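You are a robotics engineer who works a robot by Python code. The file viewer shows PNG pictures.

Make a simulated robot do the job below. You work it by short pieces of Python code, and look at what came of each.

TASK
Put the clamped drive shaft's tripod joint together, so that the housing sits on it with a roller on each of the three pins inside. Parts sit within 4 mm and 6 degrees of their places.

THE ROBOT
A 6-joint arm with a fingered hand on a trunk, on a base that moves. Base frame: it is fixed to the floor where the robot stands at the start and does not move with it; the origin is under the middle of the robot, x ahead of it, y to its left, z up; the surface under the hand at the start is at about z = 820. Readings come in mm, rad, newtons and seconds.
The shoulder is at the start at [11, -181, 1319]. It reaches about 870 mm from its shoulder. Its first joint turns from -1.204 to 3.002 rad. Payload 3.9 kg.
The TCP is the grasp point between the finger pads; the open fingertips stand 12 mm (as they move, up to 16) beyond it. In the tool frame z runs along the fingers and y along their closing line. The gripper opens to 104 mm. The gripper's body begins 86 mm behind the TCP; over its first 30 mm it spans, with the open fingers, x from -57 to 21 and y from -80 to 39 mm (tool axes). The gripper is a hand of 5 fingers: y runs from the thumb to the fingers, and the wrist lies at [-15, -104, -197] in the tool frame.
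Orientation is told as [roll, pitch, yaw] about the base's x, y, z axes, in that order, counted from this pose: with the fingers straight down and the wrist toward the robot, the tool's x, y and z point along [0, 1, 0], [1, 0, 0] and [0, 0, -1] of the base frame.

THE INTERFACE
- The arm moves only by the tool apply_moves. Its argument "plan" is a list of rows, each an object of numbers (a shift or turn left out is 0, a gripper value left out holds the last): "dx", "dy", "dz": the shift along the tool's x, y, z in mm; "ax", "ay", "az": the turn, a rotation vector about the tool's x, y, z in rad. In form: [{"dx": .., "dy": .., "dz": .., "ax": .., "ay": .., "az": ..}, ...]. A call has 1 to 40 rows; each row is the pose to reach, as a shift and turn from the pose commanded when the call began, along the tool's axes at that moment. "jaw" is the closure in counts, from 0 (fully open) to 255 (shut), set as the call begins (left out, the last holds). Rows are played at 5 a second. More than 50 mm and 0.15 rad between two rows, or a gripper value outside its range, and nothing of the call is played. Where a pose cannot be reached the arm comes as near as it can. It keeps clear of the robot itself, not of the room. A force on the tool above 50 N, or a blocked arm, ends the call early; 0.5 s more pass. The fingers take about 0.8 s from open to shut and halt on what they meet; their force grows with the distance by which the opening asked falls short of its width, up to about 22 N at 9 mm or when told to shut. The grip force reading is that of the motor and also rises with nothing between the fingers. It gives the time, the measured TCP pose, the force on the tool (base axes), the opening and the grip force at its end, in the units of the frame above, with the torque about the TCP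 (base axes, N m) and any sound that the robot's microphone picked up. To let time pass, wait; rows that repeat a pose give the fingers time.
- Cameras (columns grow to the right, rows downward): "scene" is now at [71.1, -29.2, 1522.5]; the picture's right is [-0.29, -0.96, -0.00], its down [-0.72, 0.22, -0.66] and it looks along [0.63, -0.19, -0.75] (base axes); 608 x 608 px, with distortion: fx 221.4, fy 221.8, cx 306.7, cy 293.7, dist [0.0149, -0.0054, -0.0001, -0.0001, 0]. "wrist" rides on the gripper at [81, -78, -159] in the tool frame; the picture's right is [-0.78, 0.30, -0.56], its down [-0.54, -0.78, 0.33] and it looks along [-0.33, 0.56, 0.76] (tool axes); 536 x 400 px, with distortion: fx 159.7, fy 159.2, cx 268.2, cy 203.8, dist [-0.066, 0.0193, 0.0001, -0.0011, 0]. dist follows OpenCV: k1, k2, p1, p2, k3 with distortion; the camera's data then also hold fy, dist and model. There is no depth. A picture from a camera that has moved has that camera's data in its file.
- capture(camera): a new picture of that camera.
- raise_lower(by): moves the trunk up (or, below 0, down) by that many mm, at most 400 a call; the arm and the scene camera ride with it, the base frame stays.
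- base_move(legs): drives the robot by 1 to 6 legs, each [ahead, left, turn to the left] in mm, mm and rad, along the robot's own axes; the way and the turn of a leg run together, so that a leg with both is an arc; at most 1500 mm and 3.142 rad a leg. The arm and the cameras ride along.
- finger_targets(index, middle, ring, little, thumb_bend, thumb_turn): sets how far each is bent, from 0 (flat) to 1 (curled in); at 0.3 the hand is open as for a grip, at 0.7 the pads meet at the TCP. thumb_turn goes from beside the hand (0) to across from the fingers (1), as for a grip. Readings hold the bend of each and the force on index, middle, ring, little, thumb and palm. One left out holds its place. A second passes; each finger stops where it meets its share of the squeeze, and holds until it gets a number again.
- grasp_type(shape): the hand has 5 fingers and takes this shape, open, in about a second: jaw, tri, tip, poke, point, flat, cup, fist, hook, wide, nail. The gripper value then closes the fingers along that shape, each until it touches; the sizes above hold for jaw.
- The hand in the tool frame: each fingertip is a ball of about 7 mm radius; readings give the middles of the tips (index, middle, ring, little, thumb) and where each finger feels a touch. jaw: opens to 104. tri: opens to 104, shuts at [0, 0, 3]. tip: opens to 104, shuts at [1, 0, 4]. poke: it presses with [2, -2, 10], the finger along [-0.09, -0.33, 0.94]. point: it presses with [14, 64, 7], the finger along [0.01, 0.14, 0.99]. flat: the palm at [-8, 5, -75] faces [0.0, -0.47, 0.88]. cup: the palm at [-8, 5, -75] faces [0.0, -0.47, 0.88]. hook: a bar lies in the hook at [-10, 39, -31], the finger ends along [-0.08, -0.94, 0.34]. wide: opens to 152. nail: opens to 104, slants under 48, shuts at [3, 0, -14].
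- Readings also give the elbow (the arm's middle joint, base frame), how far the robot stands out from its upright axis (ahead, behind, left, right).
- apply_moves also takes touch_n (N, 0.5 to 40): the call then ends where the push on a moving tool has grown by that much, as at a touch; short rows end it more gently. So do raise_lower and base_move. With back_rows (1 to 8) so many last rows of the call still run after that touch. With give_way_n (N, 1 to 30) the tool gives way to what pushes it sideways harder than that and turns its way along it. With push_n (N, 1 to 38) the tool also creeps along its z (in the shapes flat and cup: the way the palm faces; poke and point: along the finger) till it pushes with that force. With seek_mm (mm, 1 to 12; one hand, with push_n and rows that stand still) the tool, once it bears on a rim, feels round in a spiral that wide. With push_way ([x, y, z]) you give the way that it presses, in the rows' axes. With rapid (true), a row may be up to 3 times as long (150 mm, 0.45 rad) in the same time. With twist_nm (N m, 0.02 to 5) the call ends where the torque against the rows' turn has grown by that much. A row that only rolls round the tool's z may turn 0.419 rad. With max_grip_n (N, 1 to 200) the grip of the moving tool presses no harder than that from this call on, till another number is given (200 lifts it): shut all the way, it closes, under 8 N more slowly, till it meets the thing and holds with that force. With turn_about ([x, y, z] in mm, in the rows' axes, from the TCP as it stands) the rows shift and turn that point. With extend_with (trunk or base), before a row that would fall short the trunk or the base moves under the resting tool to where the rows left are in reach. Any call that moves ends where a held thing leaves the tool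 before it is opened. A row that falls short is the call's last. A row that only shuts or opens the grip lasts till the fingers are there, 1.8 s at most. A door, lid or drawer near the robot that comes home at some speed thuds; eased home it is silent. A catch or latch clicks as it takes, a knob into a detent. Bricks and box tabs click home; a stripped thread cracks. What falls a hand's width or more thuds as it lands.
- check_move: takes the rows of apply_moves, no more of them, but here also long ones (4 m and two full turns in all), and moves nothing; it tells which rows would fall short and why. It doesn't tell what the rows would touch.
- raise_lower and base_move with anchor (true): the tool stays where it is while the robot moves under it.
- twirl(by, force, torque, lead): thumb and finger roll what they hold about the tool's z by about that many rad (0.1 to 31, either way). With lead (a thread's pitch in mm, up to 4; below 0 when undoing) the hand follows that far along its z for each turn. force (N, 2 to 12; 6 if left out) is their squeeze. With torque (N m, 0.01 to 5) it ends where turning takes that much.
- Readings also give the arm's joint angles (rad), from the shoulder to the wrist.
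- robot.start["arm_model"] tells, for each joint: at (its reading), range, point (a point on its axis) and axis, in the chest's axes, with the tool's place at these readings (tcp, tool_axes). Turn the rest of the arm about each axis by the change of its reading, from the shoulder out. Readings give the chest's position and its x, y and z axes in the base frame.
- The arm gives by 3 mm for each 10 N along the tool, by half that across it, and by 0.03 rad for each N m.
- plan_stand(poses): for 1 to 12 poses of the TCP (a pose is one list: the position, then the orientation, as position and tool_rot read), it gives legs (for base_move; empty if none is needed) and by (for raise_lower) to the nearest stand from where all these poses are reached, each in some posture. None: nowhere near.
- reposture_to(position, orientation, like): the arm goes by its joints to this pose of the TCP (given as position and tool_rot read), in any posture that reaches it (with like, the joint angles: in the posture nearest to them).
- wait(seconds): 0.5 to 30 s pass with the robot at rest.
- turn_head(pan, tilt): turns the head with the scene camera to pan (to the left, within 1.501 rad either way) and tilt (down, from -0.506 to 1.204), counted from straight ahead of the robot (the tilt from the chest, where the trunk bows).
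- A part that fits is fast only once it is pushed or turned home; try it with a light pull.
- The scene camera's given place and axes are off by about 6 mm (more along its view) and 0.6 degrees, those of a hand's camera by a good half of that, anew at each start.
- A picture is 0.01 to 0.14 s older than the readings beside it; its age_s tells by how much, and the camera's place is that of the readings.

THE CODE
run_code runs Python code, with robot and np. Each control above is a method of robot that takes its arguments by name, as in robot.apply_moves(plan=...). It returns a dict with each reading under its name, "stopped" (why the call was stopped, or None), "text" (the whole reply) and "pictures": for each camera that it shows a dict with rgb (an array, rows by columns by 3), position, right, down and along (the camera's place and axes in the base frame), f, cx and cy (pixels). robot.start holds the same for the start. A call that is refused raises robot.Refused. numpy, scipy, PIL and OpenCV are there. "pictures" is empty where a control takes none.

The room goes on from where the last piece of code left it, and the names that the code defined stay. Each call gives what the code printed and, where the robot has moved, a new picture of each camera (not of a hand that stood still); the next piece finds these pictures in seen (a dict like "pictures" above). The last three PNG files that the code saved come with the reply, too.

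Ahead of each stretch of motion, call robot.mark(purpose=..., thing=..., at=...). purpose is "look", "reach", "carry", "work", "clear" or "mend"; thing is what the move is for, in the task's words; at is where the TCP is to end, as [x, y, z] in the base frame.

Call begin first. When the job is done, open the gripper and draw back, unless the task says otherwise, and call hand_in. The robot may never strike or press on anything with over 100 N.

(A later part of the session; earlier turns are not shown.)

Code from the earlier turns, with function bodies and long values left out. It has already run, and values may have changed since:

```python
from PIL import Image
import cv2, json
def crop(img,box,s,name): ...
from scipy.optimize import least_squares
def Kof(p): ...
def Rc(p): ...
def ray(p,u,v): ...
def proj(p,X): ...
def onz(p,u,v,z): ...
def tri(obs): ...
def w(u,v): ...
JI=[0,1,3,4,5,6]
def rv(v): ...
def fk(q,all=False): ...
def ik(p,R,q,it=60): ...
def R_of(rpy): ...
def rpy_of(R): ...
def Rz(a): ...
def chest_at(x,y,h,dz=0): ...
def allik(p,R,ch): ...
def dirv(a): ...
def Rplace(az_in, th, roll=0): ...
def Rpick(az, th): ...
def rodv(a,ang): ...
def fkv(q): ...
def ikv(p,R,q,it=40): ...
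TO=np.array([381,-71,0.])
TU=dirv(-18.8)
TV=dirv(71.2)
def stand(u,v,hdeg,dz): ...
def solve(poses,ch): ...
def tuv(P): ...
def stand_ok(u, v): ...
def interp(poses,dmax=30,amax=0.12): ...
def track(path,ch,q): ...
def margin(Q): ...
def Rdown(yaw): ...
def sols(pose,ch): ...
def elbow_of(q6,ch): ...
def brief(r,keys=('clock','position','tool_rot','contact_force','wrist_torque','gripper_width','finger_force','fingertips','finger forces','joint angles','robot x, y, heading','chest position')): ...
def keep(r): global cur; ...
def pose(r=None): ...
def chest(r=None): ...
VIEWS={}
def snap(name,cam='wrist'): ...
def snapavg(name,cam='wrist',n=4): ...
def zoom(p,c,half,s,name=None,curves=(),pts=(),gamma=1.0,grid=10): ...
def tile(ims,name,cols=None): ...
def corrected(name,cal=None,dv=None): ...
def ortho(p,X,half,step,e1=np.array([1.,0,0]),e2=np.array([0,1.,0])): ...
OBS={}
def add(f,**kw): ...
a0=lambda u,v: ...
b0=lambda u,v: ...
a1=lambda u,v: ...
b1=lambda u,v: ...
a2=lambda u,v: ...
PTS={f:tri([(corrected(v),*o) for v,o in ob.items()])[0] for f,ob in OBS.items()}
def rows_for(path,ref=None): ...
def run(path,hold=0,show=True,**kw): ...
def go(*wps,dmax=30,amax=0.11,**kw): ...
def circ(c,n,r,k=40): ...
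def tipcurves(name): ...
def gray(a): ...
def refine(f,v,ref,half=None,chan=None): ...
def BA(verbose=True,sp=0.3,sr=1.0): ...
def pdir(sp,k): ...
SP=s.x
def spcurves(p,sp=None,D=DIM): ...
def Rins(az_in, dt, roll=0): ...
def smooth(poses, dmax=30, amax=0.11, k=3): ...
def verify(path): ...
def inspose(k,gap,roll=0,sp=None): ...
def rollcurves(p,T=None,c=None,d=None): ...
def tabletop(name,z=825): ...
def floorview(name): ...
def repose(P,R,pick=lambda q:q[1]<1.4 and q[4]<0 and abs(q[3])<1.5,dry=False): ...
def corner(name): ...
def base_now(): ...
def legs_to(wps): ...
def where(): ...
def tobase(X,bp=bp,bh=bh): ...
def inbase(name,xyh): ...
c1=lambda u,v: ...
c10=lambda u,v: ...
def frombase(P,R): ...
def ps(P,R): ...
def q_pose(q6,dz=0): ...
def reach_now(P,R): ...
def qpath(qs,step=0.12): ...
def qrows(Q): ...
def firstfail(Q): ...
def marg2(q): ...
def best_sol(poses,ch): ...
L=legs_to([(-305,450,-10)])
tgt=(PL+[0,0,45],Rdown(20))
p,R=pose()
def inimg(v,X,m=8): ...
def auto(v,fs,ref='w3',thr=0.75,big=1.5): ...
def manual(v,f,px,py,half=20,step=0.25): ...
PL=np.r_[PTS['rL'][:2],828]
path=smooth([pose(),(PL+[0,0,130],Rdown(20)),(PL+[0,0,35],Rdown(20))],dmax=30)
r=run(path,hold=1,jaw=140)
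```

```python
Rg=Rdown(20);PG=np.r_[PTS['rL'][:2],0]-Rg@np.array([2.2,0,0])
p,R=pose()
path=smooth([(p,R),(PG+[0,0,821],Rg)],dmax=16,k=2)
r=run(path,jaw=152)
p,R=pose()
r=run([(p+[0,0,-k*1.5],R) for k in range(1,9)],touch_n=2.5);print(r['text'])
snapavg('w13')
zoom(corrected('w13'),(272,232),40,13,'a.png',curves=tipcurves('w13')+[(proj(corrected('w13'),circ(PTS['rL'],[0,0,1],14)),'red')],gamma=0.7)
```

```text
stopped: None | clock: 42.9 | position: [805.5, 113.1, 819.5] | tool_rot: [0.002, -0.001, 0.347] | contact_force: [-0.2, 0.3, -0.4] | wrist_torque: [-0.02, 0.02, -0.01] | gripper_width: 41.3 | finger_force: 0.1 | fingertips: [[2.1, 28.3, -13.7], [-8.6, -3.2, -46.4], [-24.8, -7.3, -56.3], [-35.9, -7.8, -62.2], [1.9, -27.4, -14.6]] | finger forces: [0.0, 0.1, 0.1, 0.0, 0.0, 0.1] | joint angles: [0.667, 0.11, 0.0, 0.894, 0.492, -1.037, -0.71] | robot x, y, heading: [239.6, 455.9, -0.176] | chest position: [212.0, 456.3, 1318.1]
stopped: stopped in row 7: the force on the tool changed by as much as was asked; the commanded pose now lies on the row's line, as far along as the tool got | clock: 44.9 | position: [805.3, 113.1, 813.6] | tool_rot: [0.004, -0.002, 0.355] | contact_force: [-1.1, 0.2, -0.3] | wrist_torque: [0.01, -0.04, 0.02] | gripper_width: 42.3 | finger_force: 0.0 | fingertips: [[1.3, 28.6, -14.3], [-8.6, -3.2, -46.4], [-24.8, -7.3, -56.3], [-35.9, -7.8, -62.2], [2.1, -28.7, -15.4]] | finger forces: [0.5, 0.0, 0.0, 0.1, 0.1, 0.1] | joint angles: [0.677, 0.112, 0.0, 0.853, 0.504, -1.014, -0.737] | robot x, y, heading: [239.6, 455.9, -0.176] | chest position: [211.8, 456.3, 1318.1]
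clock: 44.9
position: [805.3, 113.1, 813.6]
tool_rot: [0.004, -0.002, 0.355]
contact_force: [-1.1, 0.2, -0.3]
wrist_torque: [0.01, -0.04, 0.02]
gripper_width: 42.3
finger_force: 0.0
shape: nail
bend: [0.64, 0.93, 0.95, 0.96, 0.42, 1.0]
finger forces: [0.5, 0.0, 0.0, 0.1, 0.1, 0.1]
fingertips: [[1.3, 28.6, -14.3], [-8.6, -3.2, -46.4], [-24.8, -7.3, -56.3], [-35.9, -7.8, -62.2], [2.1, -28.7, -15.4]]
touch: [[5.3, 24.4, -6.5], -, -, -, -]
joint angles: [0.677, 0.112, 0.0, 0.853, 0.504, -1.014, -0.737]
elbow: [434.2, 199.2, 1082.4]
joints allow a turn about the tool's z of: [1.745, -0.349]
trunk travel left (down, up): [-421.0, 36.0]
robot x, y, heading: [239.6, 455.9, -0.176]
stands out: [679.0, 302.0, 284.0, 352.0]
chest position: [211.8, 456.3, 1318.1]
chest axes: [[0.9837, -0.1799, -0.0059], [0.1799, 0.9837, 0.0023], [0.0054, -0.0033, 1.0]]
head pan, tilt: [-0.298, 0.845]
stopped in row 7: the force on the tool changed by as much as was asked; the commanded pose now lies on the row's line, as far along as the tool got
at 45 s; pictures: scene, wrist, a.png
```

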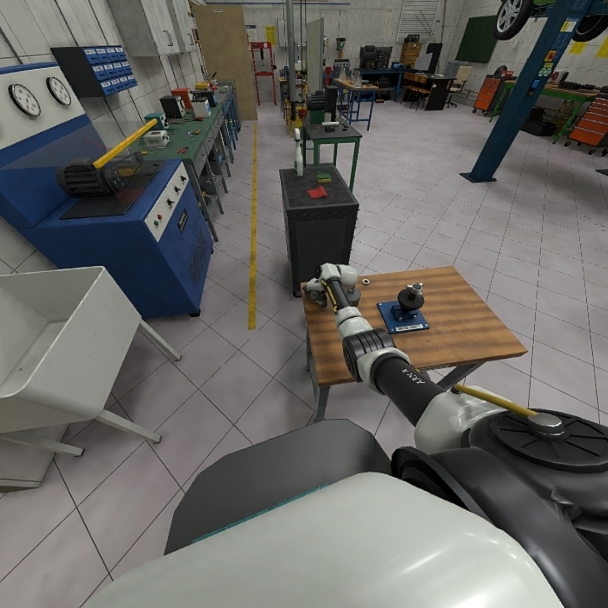

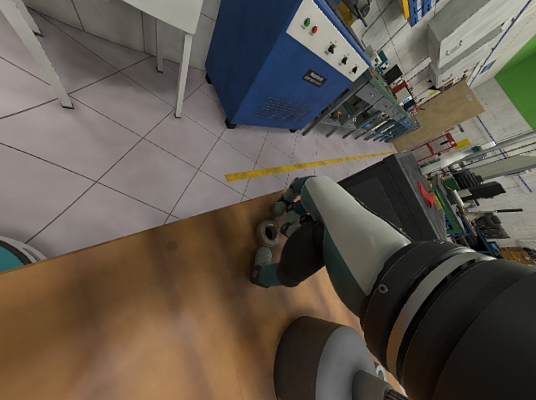

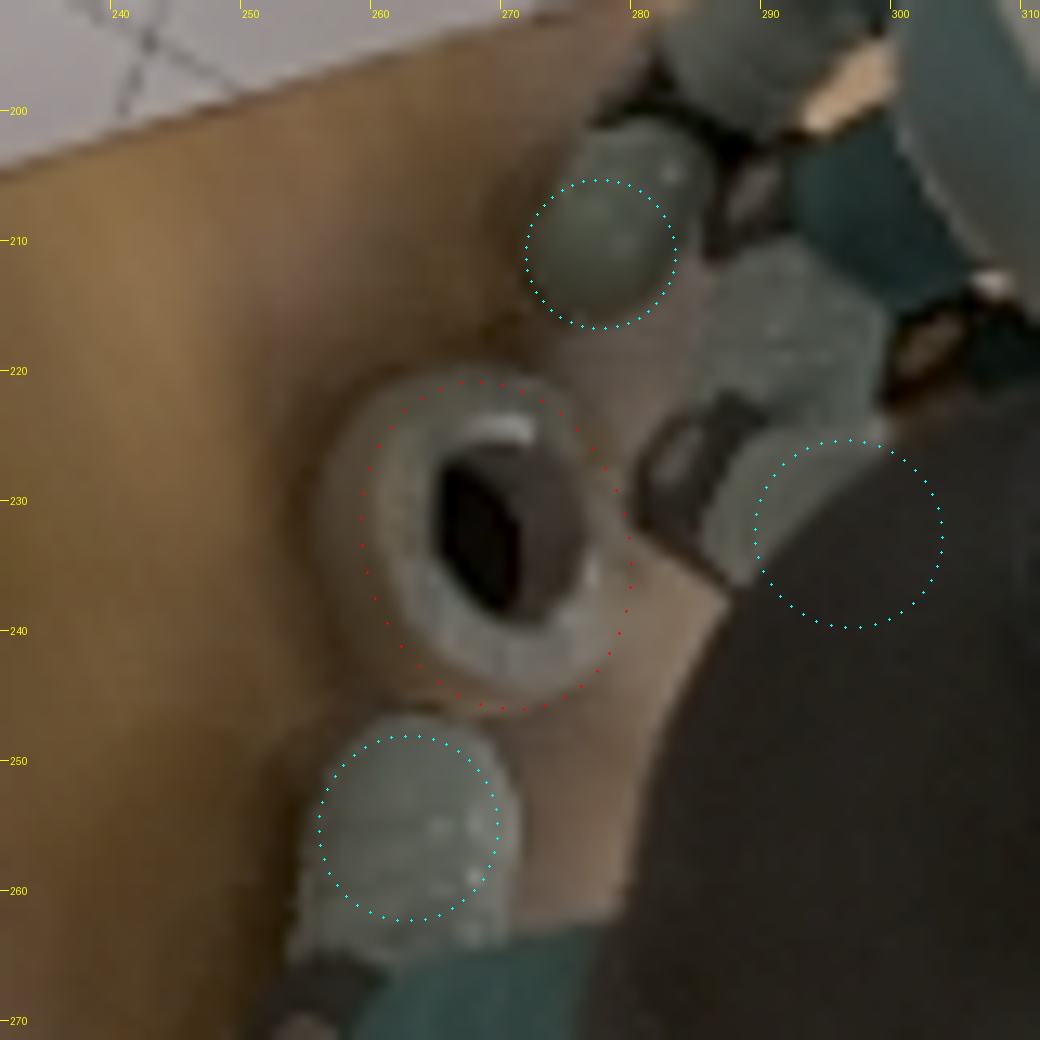

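```python
def toolcam():
    # calibrated wrist camera in the tool frame
    p=corrected('w13',dv={});P,R=p['tcp'];q=dict(p);q['position']=R.T@(p['position']-P)
    for k in ('right','down','along'): q[k]=R.T@p[k]
    return q
TC=toolcam();print(TC['position'],TC['right'],TC['down'],TC['along'])
c=onz(TC,271.0,232.2,-16);print(c)
d=np.array([c[0]-2.2,c[1]-0.3,0]);print('shift',d)
r=keep(robot.apply_moves(plan=[dict(dx=float(d[0]),dy=float(d[1]))]*4,push_n=3));print(r['text'])
r=keep(robot.apply_moves(plan=[dict(dx=0)]*6,push_n=3,jaw=255,max_grip_n=5));print(r['text'])
def tcview(name):
    q=dict(TC);q['rgb']=VIEWS[name]['rgb'];q['tcp']=(np.zeros(3),np.eye(3));return q
snapavg('w14')
zoom(tcview('w14'),(272,232),30,17,'a.png',gamma=0.6)
```

```text
[  81.613  -76.973 -157.496] [-0.768  0.296 -0.568] [-0.541 -0.774  0.329] [-0.342  0.56   0.754]
[  1.977  -1.751 -16.   ]
shift [-0.223 -2.051  0.   ]
clock: 45.9
position: [804.0, 112.8, 814.2]
tool_rot: [0.004, -0.005, 0.354]
contact_force: [-0.1, 1.0, 2.5]
mean force: [0.32, 1.02, 2.68]
wrist_torque: [0.07, -0.05, 0.02]
gripper_width: 42.6
finger_force: 0.0
shape: nail
bend: [0.63, 0.93, 0.95, 0.96, 0.42, 1.0]
finger forces: [2.5, 0.0, 0.0, 0.1, 0.1, 0.0]
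fingertips: [[1.1, 28.3, -14.5], [-8.6, -3.2, -46.4], [-24.8, -7.3, -56.3], [-35.9, -7.8, -62.2], [2.1, -28.7, -15.4]]
touch: [[4.8, 26.6, -6.4], -, -, -, -]
joint angles: [0.67, 0.113, 0.0, 0.864, 0.51, -1.016, -0.738]
elbow: [433.3, 197.0, 1078.0]
joints allow a turn about the tool's z of: [1.745, -0.175]
trunk travel left (down, up): [-421.0, 36.0]
robot x, y, heading: [239.6, 455.9, -0.176]
stands out: [678.0, 302.0, 284.0, 353.0]
chest position: [211.6, 456.6, 1318.1]
chest axes: [[0.9837, -0.1799, -0.0057], [0.1799, 0.9837, 0.0021], [0.0052, -0.0031, 1.0]]
head pan, tilt: [-0.298, 0.845]
clock: 48.0
position: [802.6, 112.5, 813.7]
tool_rot: [0.003, -0.001, 0.355]
contact_force: [-1.1, -0.2, 3.8]
mean force: [0.46, 0.31, 3.0]
wrist_torque: [0.0, -0.02, 0.0]
gripper_width: 23.5
finger_force: 5.0
shape: nail
bend: [0.73, 0.97, 0.99, 1.0, 0.5, 1.0]
finger forces: [8.0, 0.0, 0.0, 0.0, 7.1, 0.0]
fingertips: [[3.1, 14.6, -14.2], [-9.1, -3.9, -53.8], [-24.9, -7.5, -61.0], [-36.2, -7.8, -67.2], [2.5, -25.8, -14.8]]
touch: [[4.1, 10.3, -11.6], -, -, -, [1.6, -19.7, -13.0]]
joint angles: [0.668, 0.113, 0.0, 0.867, 0.508, -1.019, -0.737]
elbow: [432.4, 195.3, 1077.7]
joints allow a turn about the tool's z of: [1.745, -0.349]
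trunk travel left (down, up): [-421.0, 36.0]
robot x, y, heading: [239.6, 455.9, -0.176]
stands out: [669.0, 302.0, 284.0, 353.0]
chest position: [210.4, 457.7, 1318.5]
chest axes: [[0.9837, -0.18, -0.0052], [0.18, 0.9837, 0.002], [0.0047, -0.0029, 1.0]]
head pan, tilt: [-0.298, 0.845]
at 48 s; pictures: scene, wrist, a.png
```

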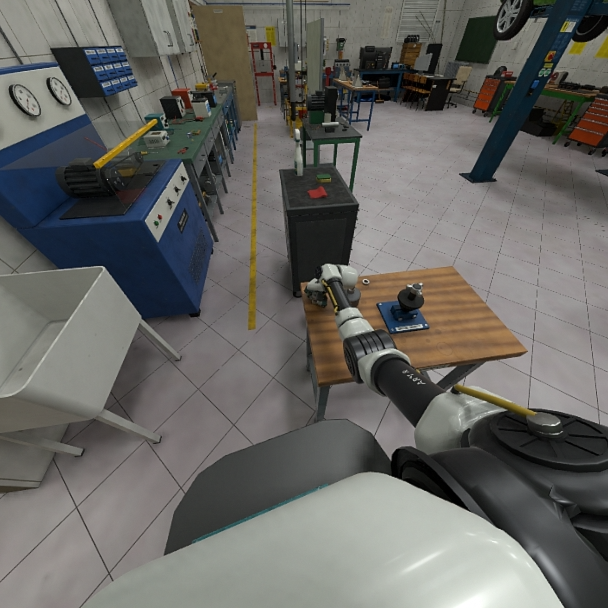

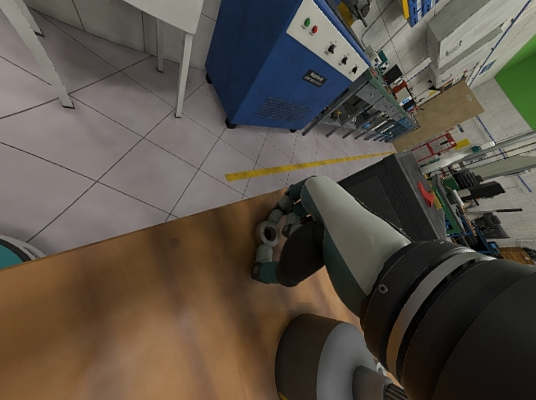

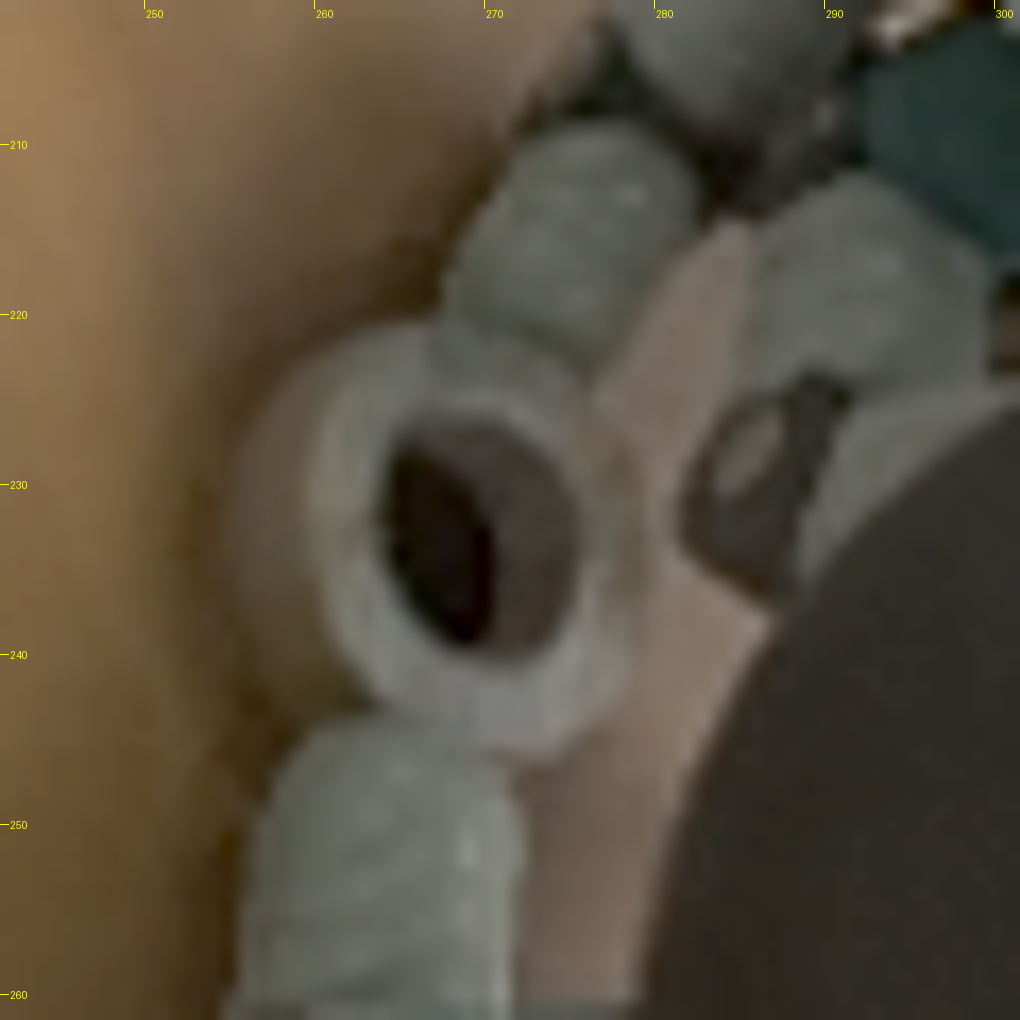

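```python
def touchline(r): return [l for l in r['text'].split('\n') if l.startswith(('touch','heard','mean force','gripper_width','finger forces','fingertips:','finger_force'))]
robot.mark(purpose='carry',thing='roller',at=inspose(0,-11)[0].round().tolist())
r=keep(robot.apply_moves(plan=[dict(dz=-3),dict(dz=-6),dict(dz=-6)]));print(r['position'],touchline(r))
snapavg('w15',n=2)
r=keep(robot.wait(seconds=3));print(r['clock'],touchline(r))
snapavg('w16',n=2)
tile([zoom(tcview(v),(270,232),22,14,gamma=0.6) for v in ('w14','w15','w16')],'a.png')
```

```text
[803.1, 111.6, 815.9] ['gripper_width: 22.9', 'finger_force: 5.0', 'finger forces: [4.7, 0.0, 0.0, 0.0, 4.7, 0.0]', 'fingertips: [[2.8, 14.9, -13.2], [-8.9, -3.0, -56.9], [-24.9, -6.2, -64.4], [-36.5, -6.6, -68.7], [1.8, -24.7, -14.3]]', 'touch: [[3.9, 10.0, -12.7], -, -, -, [2.7, -19.1, -12.4]]']
51.9 ['mean force: [0.08, -0.05, -0.43]', 'gripper_width: 22.9', 'finger_force: 4.8', 'finger forces: [4.8, 0.1, 0.0, 0.0, 4.6, 0.0]', 'fingertips: [[2.8, 14.9, -13.2], [-8.9, -3.0, -56.9], [-24.9, -6.2, -64.4], [-36.5, -6.6, -68.7], [1.8, -24.7, -14.3]]', 'touch: [[3.2, 10.6, -13.4], -, -, -, [2.1, -18.9, -13.2]]']
at 52 s; pictures: scene, wrist, a.png
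```

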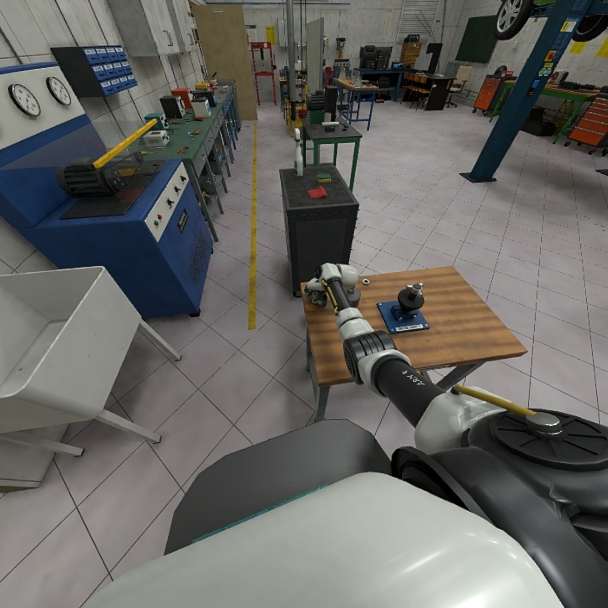

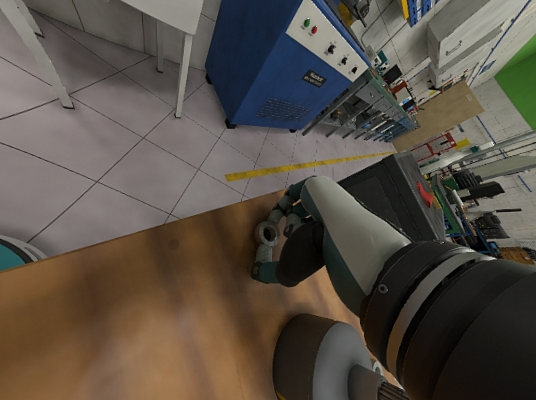

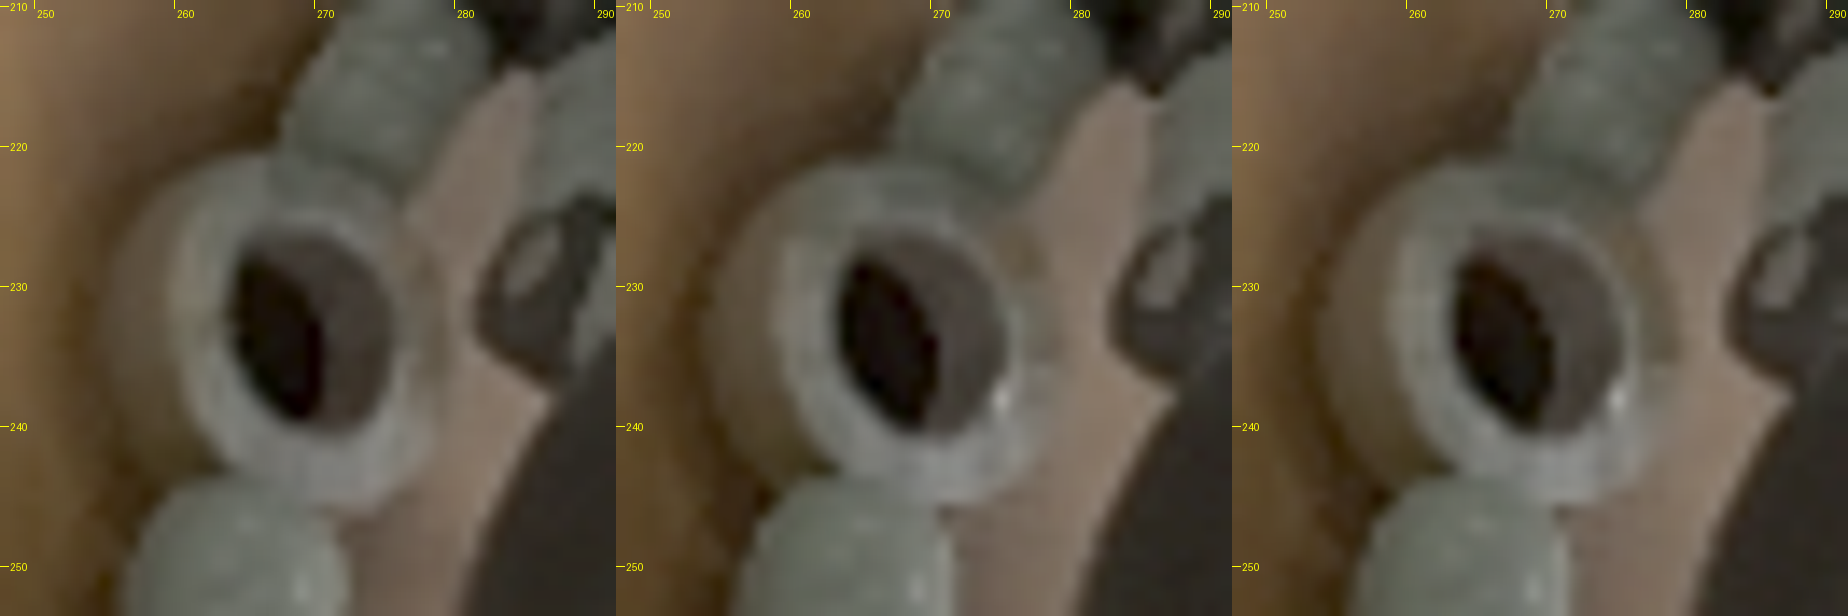

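```python
from scipy.ndimage import map_coordinates,gaussian_filter
def frame(n):
    n=np.array(n,float);n/=np.linalg.norm(n);a=np.array([1.,0,0]) if abs(n[0])<0.9 else np.array([0,0,1.]);a=a-n*(a@n);a/=np.linalg.norm(a);return a,np.cross(n,a),n
def rayg(p,x0,y0,w_,h_,ss=3):
    g=(np.arange(ss)+.5)/ss-.5
    U,V=np.meshgrid((np.arange(x0,x0+w_)[:,None]+g).ravel(),(np.arange(y0,y0+h_)[:,None]+g).ravel())
    n=cv2.undistortPointsIter(np.stack([U,V],-1).reshape(-1,1,2),Kof(p),np.array(p['dist'],float),None,None,(3,50,1e-9)).reshape(-1,2)
    d=np.c_[n,np.ones(len(n))]@Rc(p);d/=np.linalg.norm(d,axis=1,keepdims=True);return d.reshape(h_*ss,w_*ss,3)
sig=lambda x,s=0.12: 1/(1+np.exp(-np.clip(x/s,-30,30)))
def roller_layers(o,D,c,n,dim):
    # soft coverage of: top face, bore wall, through-hole, outer side
    rb,rt,rm,h=dim;n=np.array(n,float)/np.linalg.norm(n)
    if (c-o)@n<0: n=-n
    def rad(z):
        t=((c+z*n-o)@n)/(D@n);return np.linalg.norm(o+D*t[...,None]-(c+z*n),axis=-1)
    r0=rad(-h/2);r1=rad(h/2)
    inb=sig(rb-r0);top=sig(rt-r0)-inb;thr=inb*sig(rb-r1);wall=inb-thr
    sd=np.max([rm-(rm-rt)*(2*z/h)**2-rad(z) for z in np.linspace(-h/2,h/2,9)],0)
    side=np.clip(sig(sd)-sig(rt-r0),0,1)
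    return np.stack([top,wall,thr,side],-1)
def fit_roller(p,c0,n0,dim,free_n=True,free_dim=False,depth=None,maskfn=None,half=17,inner=False,nprior=0.15,verbose=True):
    uv=proj(p,c0)[0];x0,y0=int(uv[0])-half,int(uv[1])-half;N=2*half;ss=3
    D=rayg(p,x0,y0,N,N,ss);o=p['position'];I=p['rgb'][y0:y0+N,x0:x0+N].astype(float)
    a,b,n0=frame(n0);yy,xx=np.mgrid[0:N,0:N];X=(xx-half)/half;Y=(yy-half)/half
    def un(x): return c0+x[:3],n0+a*x[3]*0.05+b*x[4]*0.05,np.array(dim)+x[5:9]
    def lay(x):
        c,n,dm=un(x);L=roller_layers(o,D,c,n,dm).reshape(N,ss,N,ss,4).mean((1,3));return gaussian_filter(L,(0.35,0.35,0))
    x=np.zeros(9)
    for it in range(2):
        L=lay(x);cov=L.sum(-1)
        if inner: M=cv2.erode((L[...,:3].sum(-1)>0.9).astype(np.uint8),np.ones((2,2),np.uint8))>0
        else: M=cv2.dilate((cov>0.3).astype(np.uint8),cv2.getStructuringElement(cv2.MORPH_ELLIPSE,(5,5)))>0
        if maskfn is not None: M&=~maskfn(xx+x0,yy+y0)
        B=np.stack([np.ones_like(X),X,Y,X*X,X*Y,Y*Y],-1)[M]
        def res(x):
            L=lay(x)[M];bg=1-L.sum(-1,keepdims=True)
            A=np.concatenate([L[:,[0]]*B,L[:,[1]]*B[:,:3],L[:,[2]]*B[:,:1],L[:,[3]]*B[:,:3],bg*B],1)
            co=np.linalg.solve(A.T@A+1e-3*np.eye(A.shape[1]),A.T@I[M]);e=(A@co-I[M]).ravel()/12
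            c,n,dm=un(x)
            pr=[x[3:5]*0.05/(nprior if free_n else 1e-4),x[5:9]/(2.0 if free_dim else 1e-3),x[:3]/5]
            if depth is not None: pr.append([(c@depth[0]-depth[1])/depth[2]])
            return np.concatenate([e]+pr)
        s=least_squares(res,x,loss='soft_l1',diff_step=None,x_scale=1.0,max_nfev=30);x=s.x
    c,n,dm=un(x);n/=np.linalg.norm(n)
    if verbose: print('roller',c.round(2),n.round(3),dm.round(2),'cost',round(s.cost,1))
    return c,n,dm
def rcurves(p,c,n,dm):
    n=np.array(n,float)/np.linalg.norm(n)
    if (c-p['position'])@n<0: n=-n
    return [(proj(p,circ(c-n*dm[3]/2,n,dm[0])),'red'),(proj(p,circ(c-n*dm[3]/2,n,dm[1])),'red'),(proj(p,circ(c+n*dm[3]/2,n,dm[0])),'cyan'),(proj(p,circ(c,n,dm[2])),'yellow')]
def tipmask(p,tips,T=None,rr=(8,9.5)):
    P,R=T or p['tcp'];cs=[]
    for i,r_ in zip((0,4),rr):
        c=P+R@np.array(tips[i]);cs.append((proj(p,c)[0],r_*p['f']/np.linalg.norm(c-p['position'])))
    return lambda x,y:np.any([np.hypot(x-c[0],y-c[1])<r_ for c,r_ in cs],0)
RDIM=[8.4,13.5,15,10];ims=[]
for v,f in (('w3','rR'),('w4','rR'),('w12','rL'),('w13','rL')):
    p=corrected(v);c0=PTS[f]-[0,0,5]
    c,n,dm=fit_roller(p,c0,[0,0,-1],RDIM,free_n=False,free_dim=True,depth=(np.array([0,0,1.]),824.7,0.05),maskfn=tipmask(p,p['tips']))
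    ims.append(zoom(p,proj(p,c)[0],18,16,gamma=0.7,curves=rcurves(p,c,n,dm)))
tile(ims,'a.png',2)
```

```text
roller [ 486.07 -364.79  824.7 ] [-0.  0. -1.] [ 8.65 13.81 15.02 10.85] cost 239.1
roller [ 486.06 -364.95  824.7 ] [ 0. -0. -1.] [ 8.56 13.78 14.79 10.84] cost 381.6
roller [801.19 113.93 824.7 ] [ 0.  0. -1.] [ 8.63 13.87 14.78 10.52] cost 187.6
roller [802.94 114.45 824.7 ] [-0. -0. -1.] [ 8.22 13.91 14.93  9.67] cost 357.6
at 52 s; pictures: a.png
```

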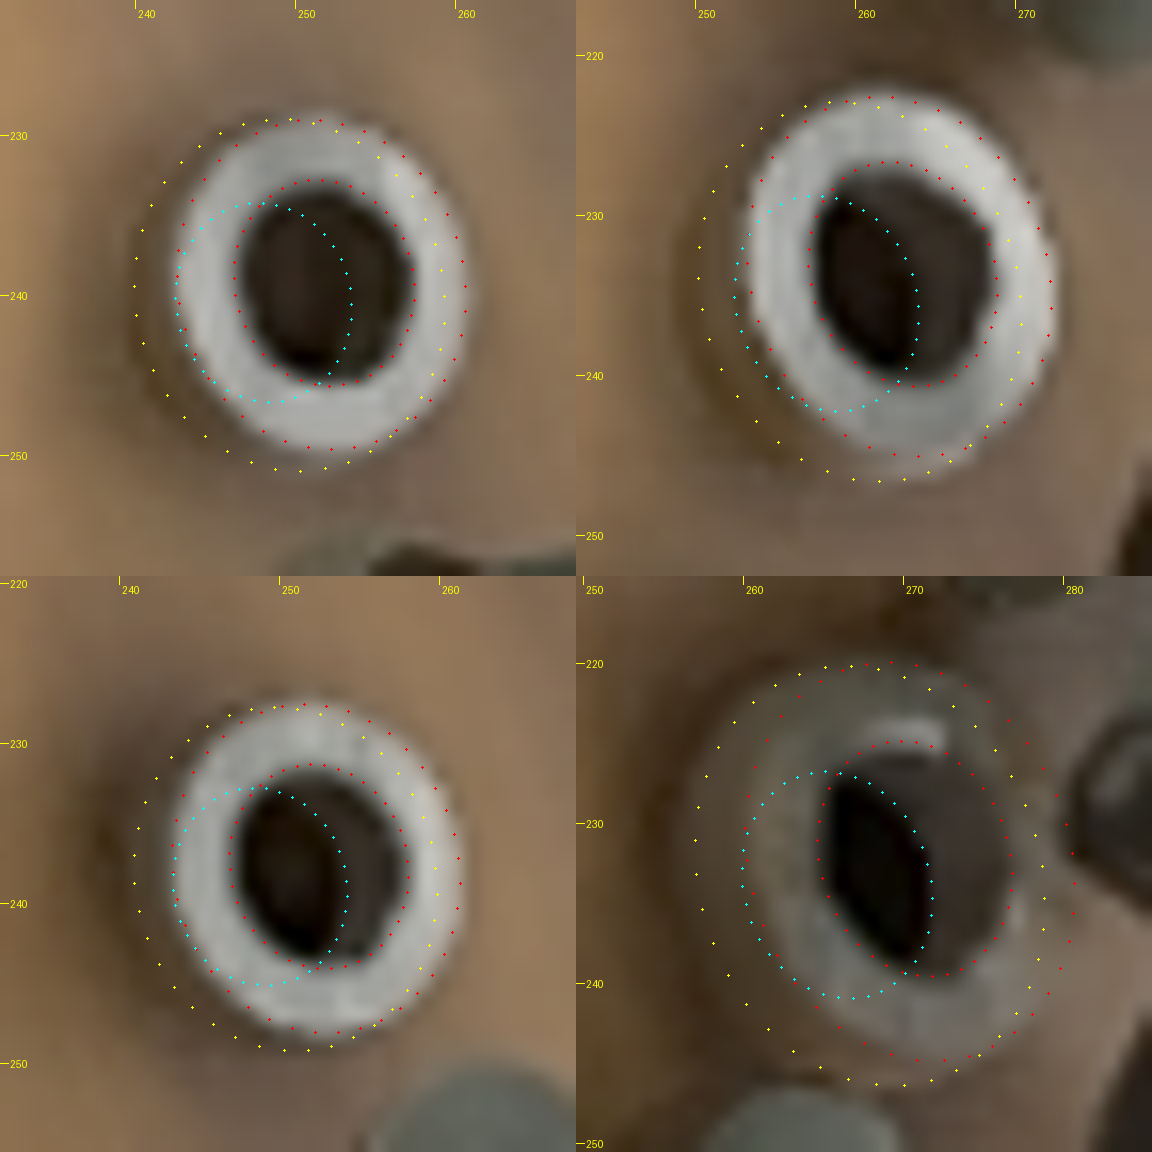

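```python
RDIM=[8.35,13.8,14.9,10.2]
def inhand(v,c0=(3,-4.4,-11.5),n0=(0,0,1),depth=None,**kw):
    p=tcview(v);depth=depth or (np.array([0,1.,0]),-4.4,0.3)
    c,n,dm=fit_roller(p,np.array(c0,float),n0,RDIM,depth=depth,maskfn=tipmask(p,VIEWS[v]['tips']),**kw)
    return c,n,zoom(p,proj(p,c)[0],18,16,gamma=0.7,curves=rcurves(p,c,n,dm))
ims=[]
for v in ('w14','w15','w16'):
    c,n,im=inhand(v);ims.append(im)
tile(ims,'a.png')
RC=np.array([3,-4.4,-11.3]);RD=np.array([0,0,1.])
SP[:2]=PTS['top'][:2];SP[2]=PTS['top'][2]-13.3
ch=chest();print(sols(inspose(0,50),ch),sols(inspose(0,-11),ch),cur['joint angles'])
```

```text
roller [  3.69  -4.21 -12.24] [ 0.013 -0.035  0.999] [ 8.35 13.8  14.9  10.2 ] cost 159.3
roller [  3.33  -3.79 -10.68] [-0.014 -0.006  1.   ] [ 8.35 13.8  14.9  10.2 ] cost 135.3
roller [  3.47  -3.93 -10.91] [-0.018 -0.012  1.   ] [ 8.35 13.8  14.9  10.2 ] cost 155.0
[[-0.55, 0.89, 1.94, 2.17, 1.1, 0.35]] [[-0.33, 0.79, 1.8, 2.2, 0.95, 0.22], [-0.3, 0.63, 1.4, -1.39, -0.78, -2.49]] [0.661, 0.113, 0.0, 0.89, 0.501, -1.033, -0.726]
at 52 s; pictures: a.png
```

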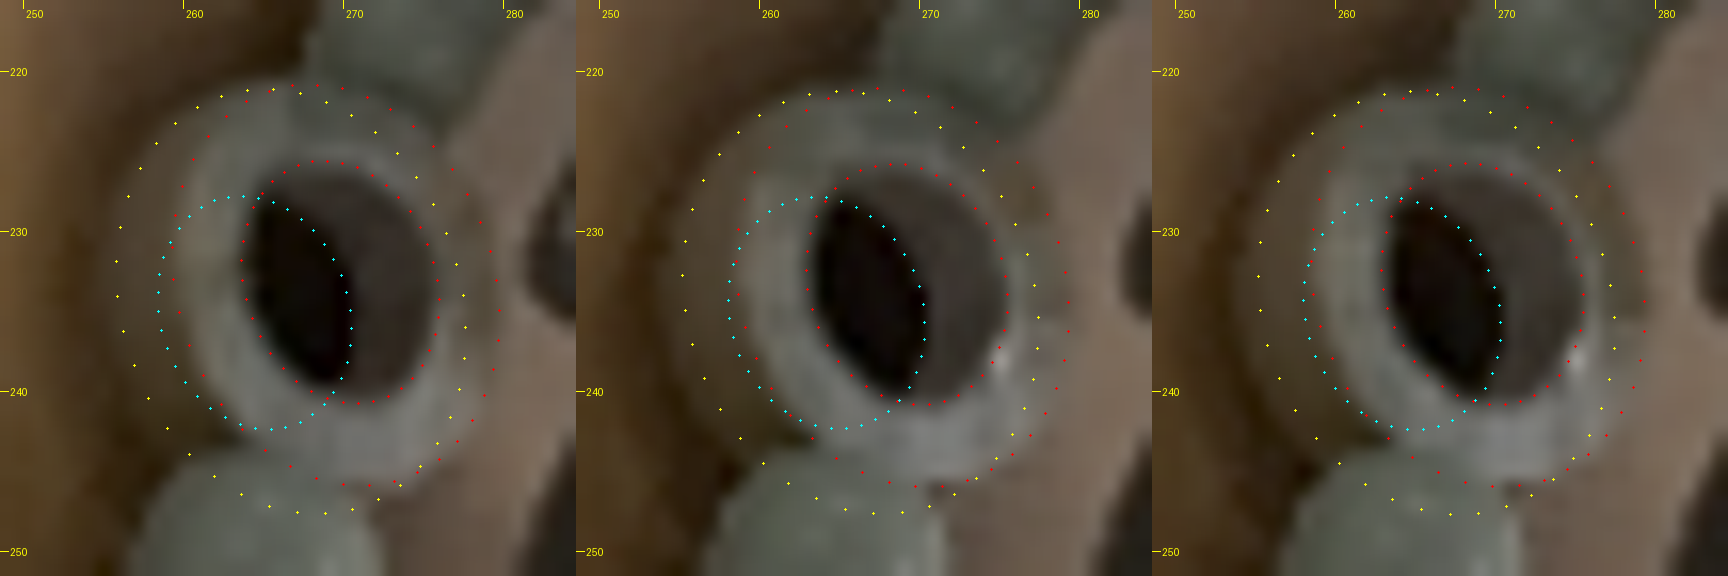

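```python
RC=np.array([3.4,-4.1,-11.0]);RD=np.array([-0.01,-0.01,1.]);RD/=np.linalg.norm(RD)
p,R=pose()
lift=[(p+[0,0,z],R) for z in (6,14)]+smooth([(p+[0,0,14],R),(p+[-60,10,130],R)],dmax=28,k=2)
Q=verify(lift)
ch=chest();qt=np.zeros(7);qt[JI]=[q for q in sols(inspose(0,40),ch) if q[4]>0][0];print(qt)
for a in np.linspace(0,1,11):
    pp,R_,pts,_=fk(Q[-1]+(qt-Q[-1])*a,True);f=lambda X:np.r_[tuv(ch[0]+ch[1]@X),(ch[0]+ch[1]@X)[2]].round()
    print('tcp',f(pp),'z',(ch[1]@R_)[:,2].round(2),'elbow',f(pts[2]),'wrist',f(pts[4]),'cam',f(pp+R_@[81,-78,-159]))
print(tuv(SP[:3]),tuv(PTS['stem']))
```

```text
model ok True 8 8 margins [1.62 0.52 0.6  2.35 0.51 2.28] min|q5| 1.05 max step 0.16 end [ 0.46  0.19  0.    1.61  0.5  -1.5  -0.46]
every row is in reach
fingertips at the last pose, as now bent (base frame): [[755.0, 130.0, 961.0], [743.0, 113.0, 1004.0], [745.0, 97.0, 1012.0], [750.0, 86.0, 1017.0], [718.0, 116.0, 962.0]]
[-0.51  0.86  0.    1.91  2.16  1.08  0.33]
tcp [281. 299. 946.] z [-0.  0. -1.] elbow [ -86.  240. 1040.] wrist [ 210.  221. 1143.] cam [ 169.  312. 1105.]
tcp [293. 306. 939.] z [ 0.18  0.14 -0.97] elbow [-112.  214. 1029.] wrist [ 192.  200. 1108.] cam [ 164.  300. 1084.]
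tcp [298. 307. 942.] z [ 0.34  0.27 -0.9 ] elbow [-139.  188. 1023.] wrist [ 172.  180. 1076.] cam [ 155.  286. 1072.]
tcp [298. 299. 953.] z [ 0.5   0.38 -0.78] elbow [-166.  163. 1021.] wrist [ 148.  163. 1048.] cam [ 143.  268. 1066.]
tcp [294. 280. 969.] z [ 0.64  0.44 -0.63] elbow [-193.  139. 1024.] wrist [ 123.  147. 1023.] cam [ 128.  245. 1064.]
tcp [287. 250. 984.] z [ 0.77  0.45 -0.46] elbow [-218.  115. 1031.] wrist [  96.  133. 1003.] cam [ 112.  219. 1065.]
tcp [274. 208. 996.] z [ 0.87  0.4  -0.29] elbow [-242.   92. 1042.] wrist [ 69. 122. 986.] cam [  94.  188. 1065.]
tcp [ 257.  158. 1001.] z [ 0.95  0.28 -0.15] elbow [-263.   71. 1057.] wrist [ 40. 112. 973.] cam [  73.  156. 1064.]
tcp [231. 103. 997.] z [ 0.99  0.11 -0.04] elbow [-281.   51. 1074.] wrist [ 10. 105. 963.] cam [  48.  124. 1061.]
tcp [196.  46. 986.] z [ 1.   -0.09  0.01] elbow [-296.   33. 1094.] wrist [-19.  99. 956.] cam [  20.   94. 1055.]
tcp [149.  -8. 970.] z [ 0.95 -0.32  0.01] elbow [-307.   16. 1116.] wrist [-49.  95. 953.] cam [ -11.   69. 1049.]
[212.043  -2.497] [317.738 174.906]
at 52 s; pictures: scene, wrist
```

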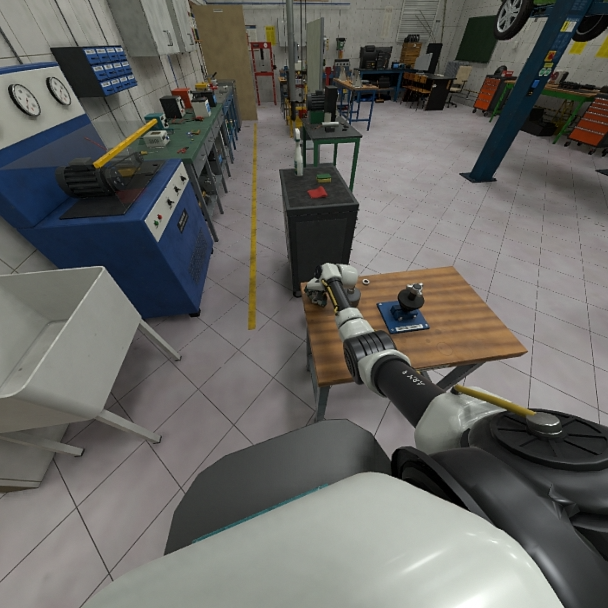

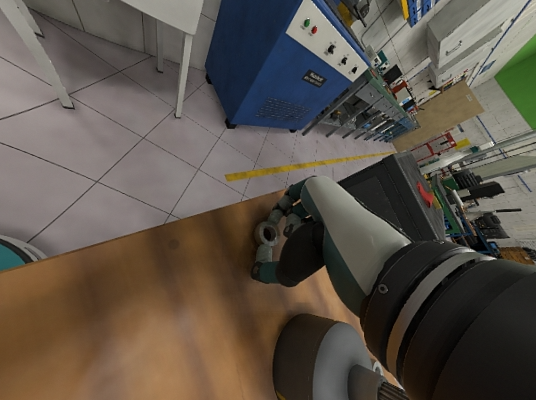

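```python
# hand as spheres in the tool frame: (x,y,z,r)
HS=np.array([[3,-4,-11,16],[2,15,-14,8],[2,30,-22,10],[0,42,-45,11],[2,-25,-14,9],[2,-42,-14,11],[0,-55,-40,15],[0,-55,-75,20],[-10,5,-35,11],[-12,30,-45,12],[-27,10,-45,11],[-40,8,-52,11],[-30,30,-55,12],[-44,22,-62,12],
 [5,25,-85,18],[-18,25,-85,18],[-42,18,-88,17],[2,-5,-110,21],[-18,-5,-110,21],[-38,-8,-110,20],[0,-35,-125,22],[-32,-35,-128,22],[-15,-62,-142,40],[-15,-85,-172,42],[-15,-104,-197,50],[-15,-140,-245,45],[81,-78,-159,26]],float)
HOUS=PTS['stem'].copy()
def obstacles(): 
    o=[(SP[:2],33,958,988,'spider'),(SP[:2],14,900,960,'shaft'),(SP[:2],44,820,930,'boot'),(SP[:2],100,820,834,'plate')]
    if HOUS is not None: o+=[(HOUS[:2],43,820,882,'housing'),(HOUS[:2],13,820,932,'stem')]
    return o
def clearance(X,rad,skip=()):
    best=(1e9,'')
    for c,r_,z0,z1,nm in obstacles():
        if nm in skip: continue
        dr=np.linalg.norm(X[:,:2]-c,axis=1)-r_;dz=np.maximum(z0-X[:,2],X[:,2]-z1)
        d=np.where((dr>0)&(dz>0),np.hypot(dr,dz),np.maximum(dr,dz))-rad
        if d.min()<best[0]: best=(round(float(d.min()),1),nm,int(d.argmin()))
    if 'table' not in skip:
        uv=tuv(X);du=np.maximum(np.maximum(-uv[:,0],uv[:,0]-440),0);dv=np.maximum(np.abs(uv[:,1])-360,0);dz=np.maximum(np.maximum(X[:,2]-820,780-X[:,2]),0)
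        d=np.sqrt(du**2+dv**2+dz**2)-rad
        if d.min()<best[0]: best=(round(float(d.min()),1),'table',int(d.argmin()))
    return best
def qclear(q,ch,skip=()):
    p,R,pts,ax=fk(q,True);W=lambda X:ch[0]+X@ch[1].T
    fa=pts[3]+np.linspace(-90,225,8)[:,None]*ax[3]*np.sign((pts[4]-pts[3])@ax[3])
    ua=pts[1]+np.linspace(0,1,5)[:,None]*(pts[2]-pts[1])
    X=W(np.r_[p+HS[:,:3]@R.T,fa,ua]);return clearance(X,np.r_[HS[:,3],[55]*8,[60]*5],skip)
def jclear(qa,qb,ch,skip=()): return min(qclear(qa+(qb-qa)*a,ch,skip) for a in np.linspace(0,1,25))
def q7(q6): q=np.zeros(7);q[JI]=q6;return q
def UV(u,v,z): return TO+u*TU+v*TV+[0,0,z]
ch=chest();qn=np.array(cur['joint angles'])
for l in [UV(280,300,946),UV(230,310,960),UV(180,300,980)]:
  Ql,ok=track(interp([pose(),(l,pose()[1])]),ch,qn)
  for gap,dv,dz in [(40,0,0),(70,0,0),(70,40,10),(90,40,20)]:
    P_,R_=inspose(0,gap);P_=P_+dv*TV+[0,0,dz]
    L=[q for q in sols((P_,R_),ch) if q[4]>0]
    if L: print(tuv(l).round(),ok,(gap,dv,dz),L[0],jclear(Ql[-1],q7(L[0]),ch))
```

```text
[280. 300.] True (40, 0, 0) [-0.51, 0.86, 1.91, 2.16, 1.08, 0.33] (-3.7, 'spider', 2)
[280. 300.] True (70, 0, 0) [-0.62, 0.9, 1.97, 2.14, 1.15, 0.39] (10.4, 'spider', 2)
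[280. 300.] True (70, 40, 10) [-0.59, 0.81, 2.07, 2.12, 1.17, 0.26] (37.8, 'spider', 2)
[280. 300.] True (90, 40, 20) [-0.68, 0.88, 2.13, 2.14, 1.25, 0.3] (48.8, 'spider', 12)
[230. 310.] True (40, 0, 0) [-0.51, 0.86, 1.91, 2.16, 1.08, 0.33] (-0.5, 'spider', 2)
[230. 310.] True (70, 0, 0) [-0.62, 0.9, 1.97, 2.14, 1.15, 0.39] (19.5, 'spider', 2)
[230. 310.] True (70, 40, 10) [-0.59, 0.81, 2.07, 2.12, 1.17, 0.26] (43.6, 'spider', 2)
[230. 310.] True (90, 40, 20) [-0.68, 0.88, 2.13, 2.14, 1.25, 0.3] (59.1, 'spider', 2)
[180. 300.] True (40, 0, 0) [-0.51, 0.86, 1.91, 2.16, 1.08, 0.33] (2.9, 'spider', 2)
[180. 300.] True (70, 0, 0) [-0.62, 0.9, 1.97, 2.14, 1.15, 0.39] (27.8, 'spider', 2)
[180. 300.] True (70, 40, 10) [-0.59, 0.81, 2.07, 2.12, 1.17, 0.26] (48.7, 'spider', 2)
[180. 300.] True (90, 40, 20) [-0.68, 0.88, 2.13, 2.14, 1.25, 0.3] (63.5, 'spider', 2)
at 52 s; pictures: none, as the robot has not moved
```

```python
def safe(path):
    Q,ok=track(path,chest(),np.array(cur['joint angles']));t=robot.check_move(plan=rows_for(path))['text']
    if not t.startswith('every row'): raise RuntimeError(t)
    return Q
p,R=pose()
lift=[(p+[0,0,z],R) for z in (6,14)]+smooth([(p+[0,0,14],R),(p+[-5,0,45],R),(UV(230,310,960),R)],dmax=28,k=3)
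safe(lift);r=run(lift);print(touchline(r))
if r['stopped'] is None:
    P_,R_=inspose(0,70);P_=P_+40*TV+[0,0,10]
    r=keep(robot.reposture_to(position=P_.tolist(),orientation=rpy_of(R_).tolist(),like=q7([-0.59,0.81,2.07,2.12,1.17,0.26]).tolist()));brief(r);print(touchline(r))
snapavg('w17');snapavg('s17','scene')
c,n,im=inhand('w17',RC,RD);im.save('b.png')
p=corrected('w17');zoom(p,proj(p,SP[:3]-[0,0,15])[0],45,12,'a.png',curves=spcurves(p))
```

```text
stopped: None | clock: 54.5 | position: [697.9, 147.5, 961.8] | tool_rot: [0.003, -0.001, 0.355] | contact_force: [0.0, -0.5, -0.3] | wrist_torque: [-0.01, 0.0, -0.01] | gripper_width: 22.9 | finger_force: 5.2 | fingertips: [[2.8, 14.9, -13.2], [-8.9, -3.0, -56.9], [-24.9, -6.2, -64.4], [-36.5, -6.6, -68.7], [1.8, -24.7, -14.3]] | finger forces: [4.9, 0.1, 0.1, 0.1, 4.6, 0.0] | joint angles: [0.342, 0.155, 0.0, 1.862, 0.464, -1.606, -0.384] | robot x, y, heading: [239.6, 455.9, -0.176] | chest position: [211.1, 456.0, 1318.1]
['gripper_width: 22.9', 'finger_force: 5.2', 'finger forces: [4.9, 0.1, 0.1, 0.1, 4.6, 0.0]', 'fingertips: [[2.8, 14.9, -13.2], [-8.9, -3.0, -56.9], [-24.9, -6.2, -64.4], [-36.5, -6.6, -68.7], [1.8, -24.7, -14.3]]', 'touch: [[3.2, 9.6, -13.4], -, -, -, [1.7, -18.5, -13.4]]']
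Traceback (most recent call last):
  File "code50", line 11, in <module>
    r=keep(robot.reposture_to(position=P_.tolist(),orientation=rpy_of(R_).tolist(),like=q7([-0.59,0.81,2.07,2.12,1.17,0.26]).tolist()));brief(r);print(touchline(r))
           ~~~~~~~~~~~~~~~~~~^^^^^^^^^^^^^^^^^^^^^^^^^^^^^^^^^^^^^^^^^^^^^^^^^^^^^^^^^^^^^^^^^^^^^^^^^^^^^^^^^^^^^^^^^^^^^^^^^^^^^^^^^
Refused: it found no way there; nothing moved
at 55 s; pictures: scene, wrist
```

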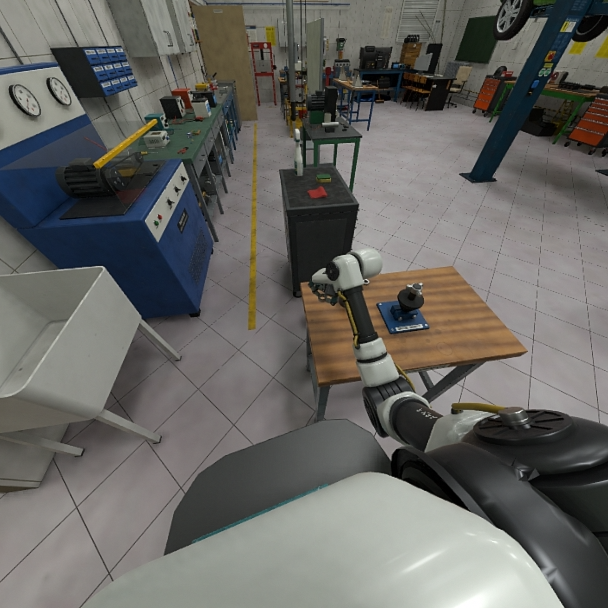

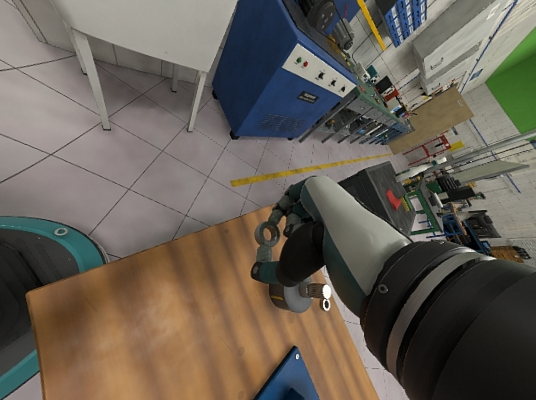

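```python
snapavg('w17');VIEWS['w17']['base']=cur['robot x, y, heading']
qt=[-0.59,0.81,2.07,2.12,1.17,0.26]
Q=qpath([qt],0.1);print(len(Q));print(robot.check_move(plan=qrows(Q))['text'])
ch=chest()
for q6 in Q[::3]:
    pp,R_,pts,_=fk(q7(q6),True);f=lambda X:np.r_[tuv(ch[0]+ch[1]@X),(ch[0]+ch[1]@X)[2]].round();print(q6.round(2),f(pp))
print(robot.check_move(plan=rows_for([(P_,R_)]))['text'])
```

```text
28
every row is in reach
fingertips at the last pose, as now bent (base frame): [[485.0, -91.0, 985.0], [451.0, -61.0, 972.0], [444.0, -55.0, 956.0], [440.0, -54.0, 944.0], [497.0, -53.0, 984.0]]
[ 0.31  0.18  1.87  0.52 -1.51 -0.36] [234. 319. 960.]
[ 0.21  0.25  1.89  0.7  -1.21 -0.29] [246. 335. 961.]
[ 0.11  0.32  1.91  0.88 -0.91 -0.22] [250. 343. 974.]
[ 0.01  0.39  1.94  1.06 -0.61 -0.15] [248. 336. 993.]
[-0.09  0.46  1.96  1.23 -0.32 -0.09] [ 243.  314. 1014.]
[-0.19  0.53  1.98  1.41 -0.02 -0.02] [ 235.  275. 1030.]
[-0.29  0.6   2.    1.59  0.28  0.05] [ 223.  223. 1035.]
[-0.39  0.67  2.03  1.77  0.58  0.12] [ 202.  160. 1028.]
[-0.49  0.74  2.05  1.94  0.87  0.19] [ 169.   95. 1009.]
[-0.59  0.81  2.07  2.12  1.17  0.26] [119.  31. 984.]
would fall short: row 1 (row 1: the arm can't take that pose from this posture; short by 162.0 mm and 1.292 rad; another posture of the arm reaches the last pose; with extend_with the robot looks for a place from which the rows are in reach)
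fingertips at the last pose, as now bent (base frame): [[488.0, -89.0, 982.0], [448.0, -65.0, 969.0], [441.0, -61.0, 953.0], [437.0, -61.0, 941.0], [493.0, -50.0, 981.0]]
at 55 s; pictures: scene, wrist
```

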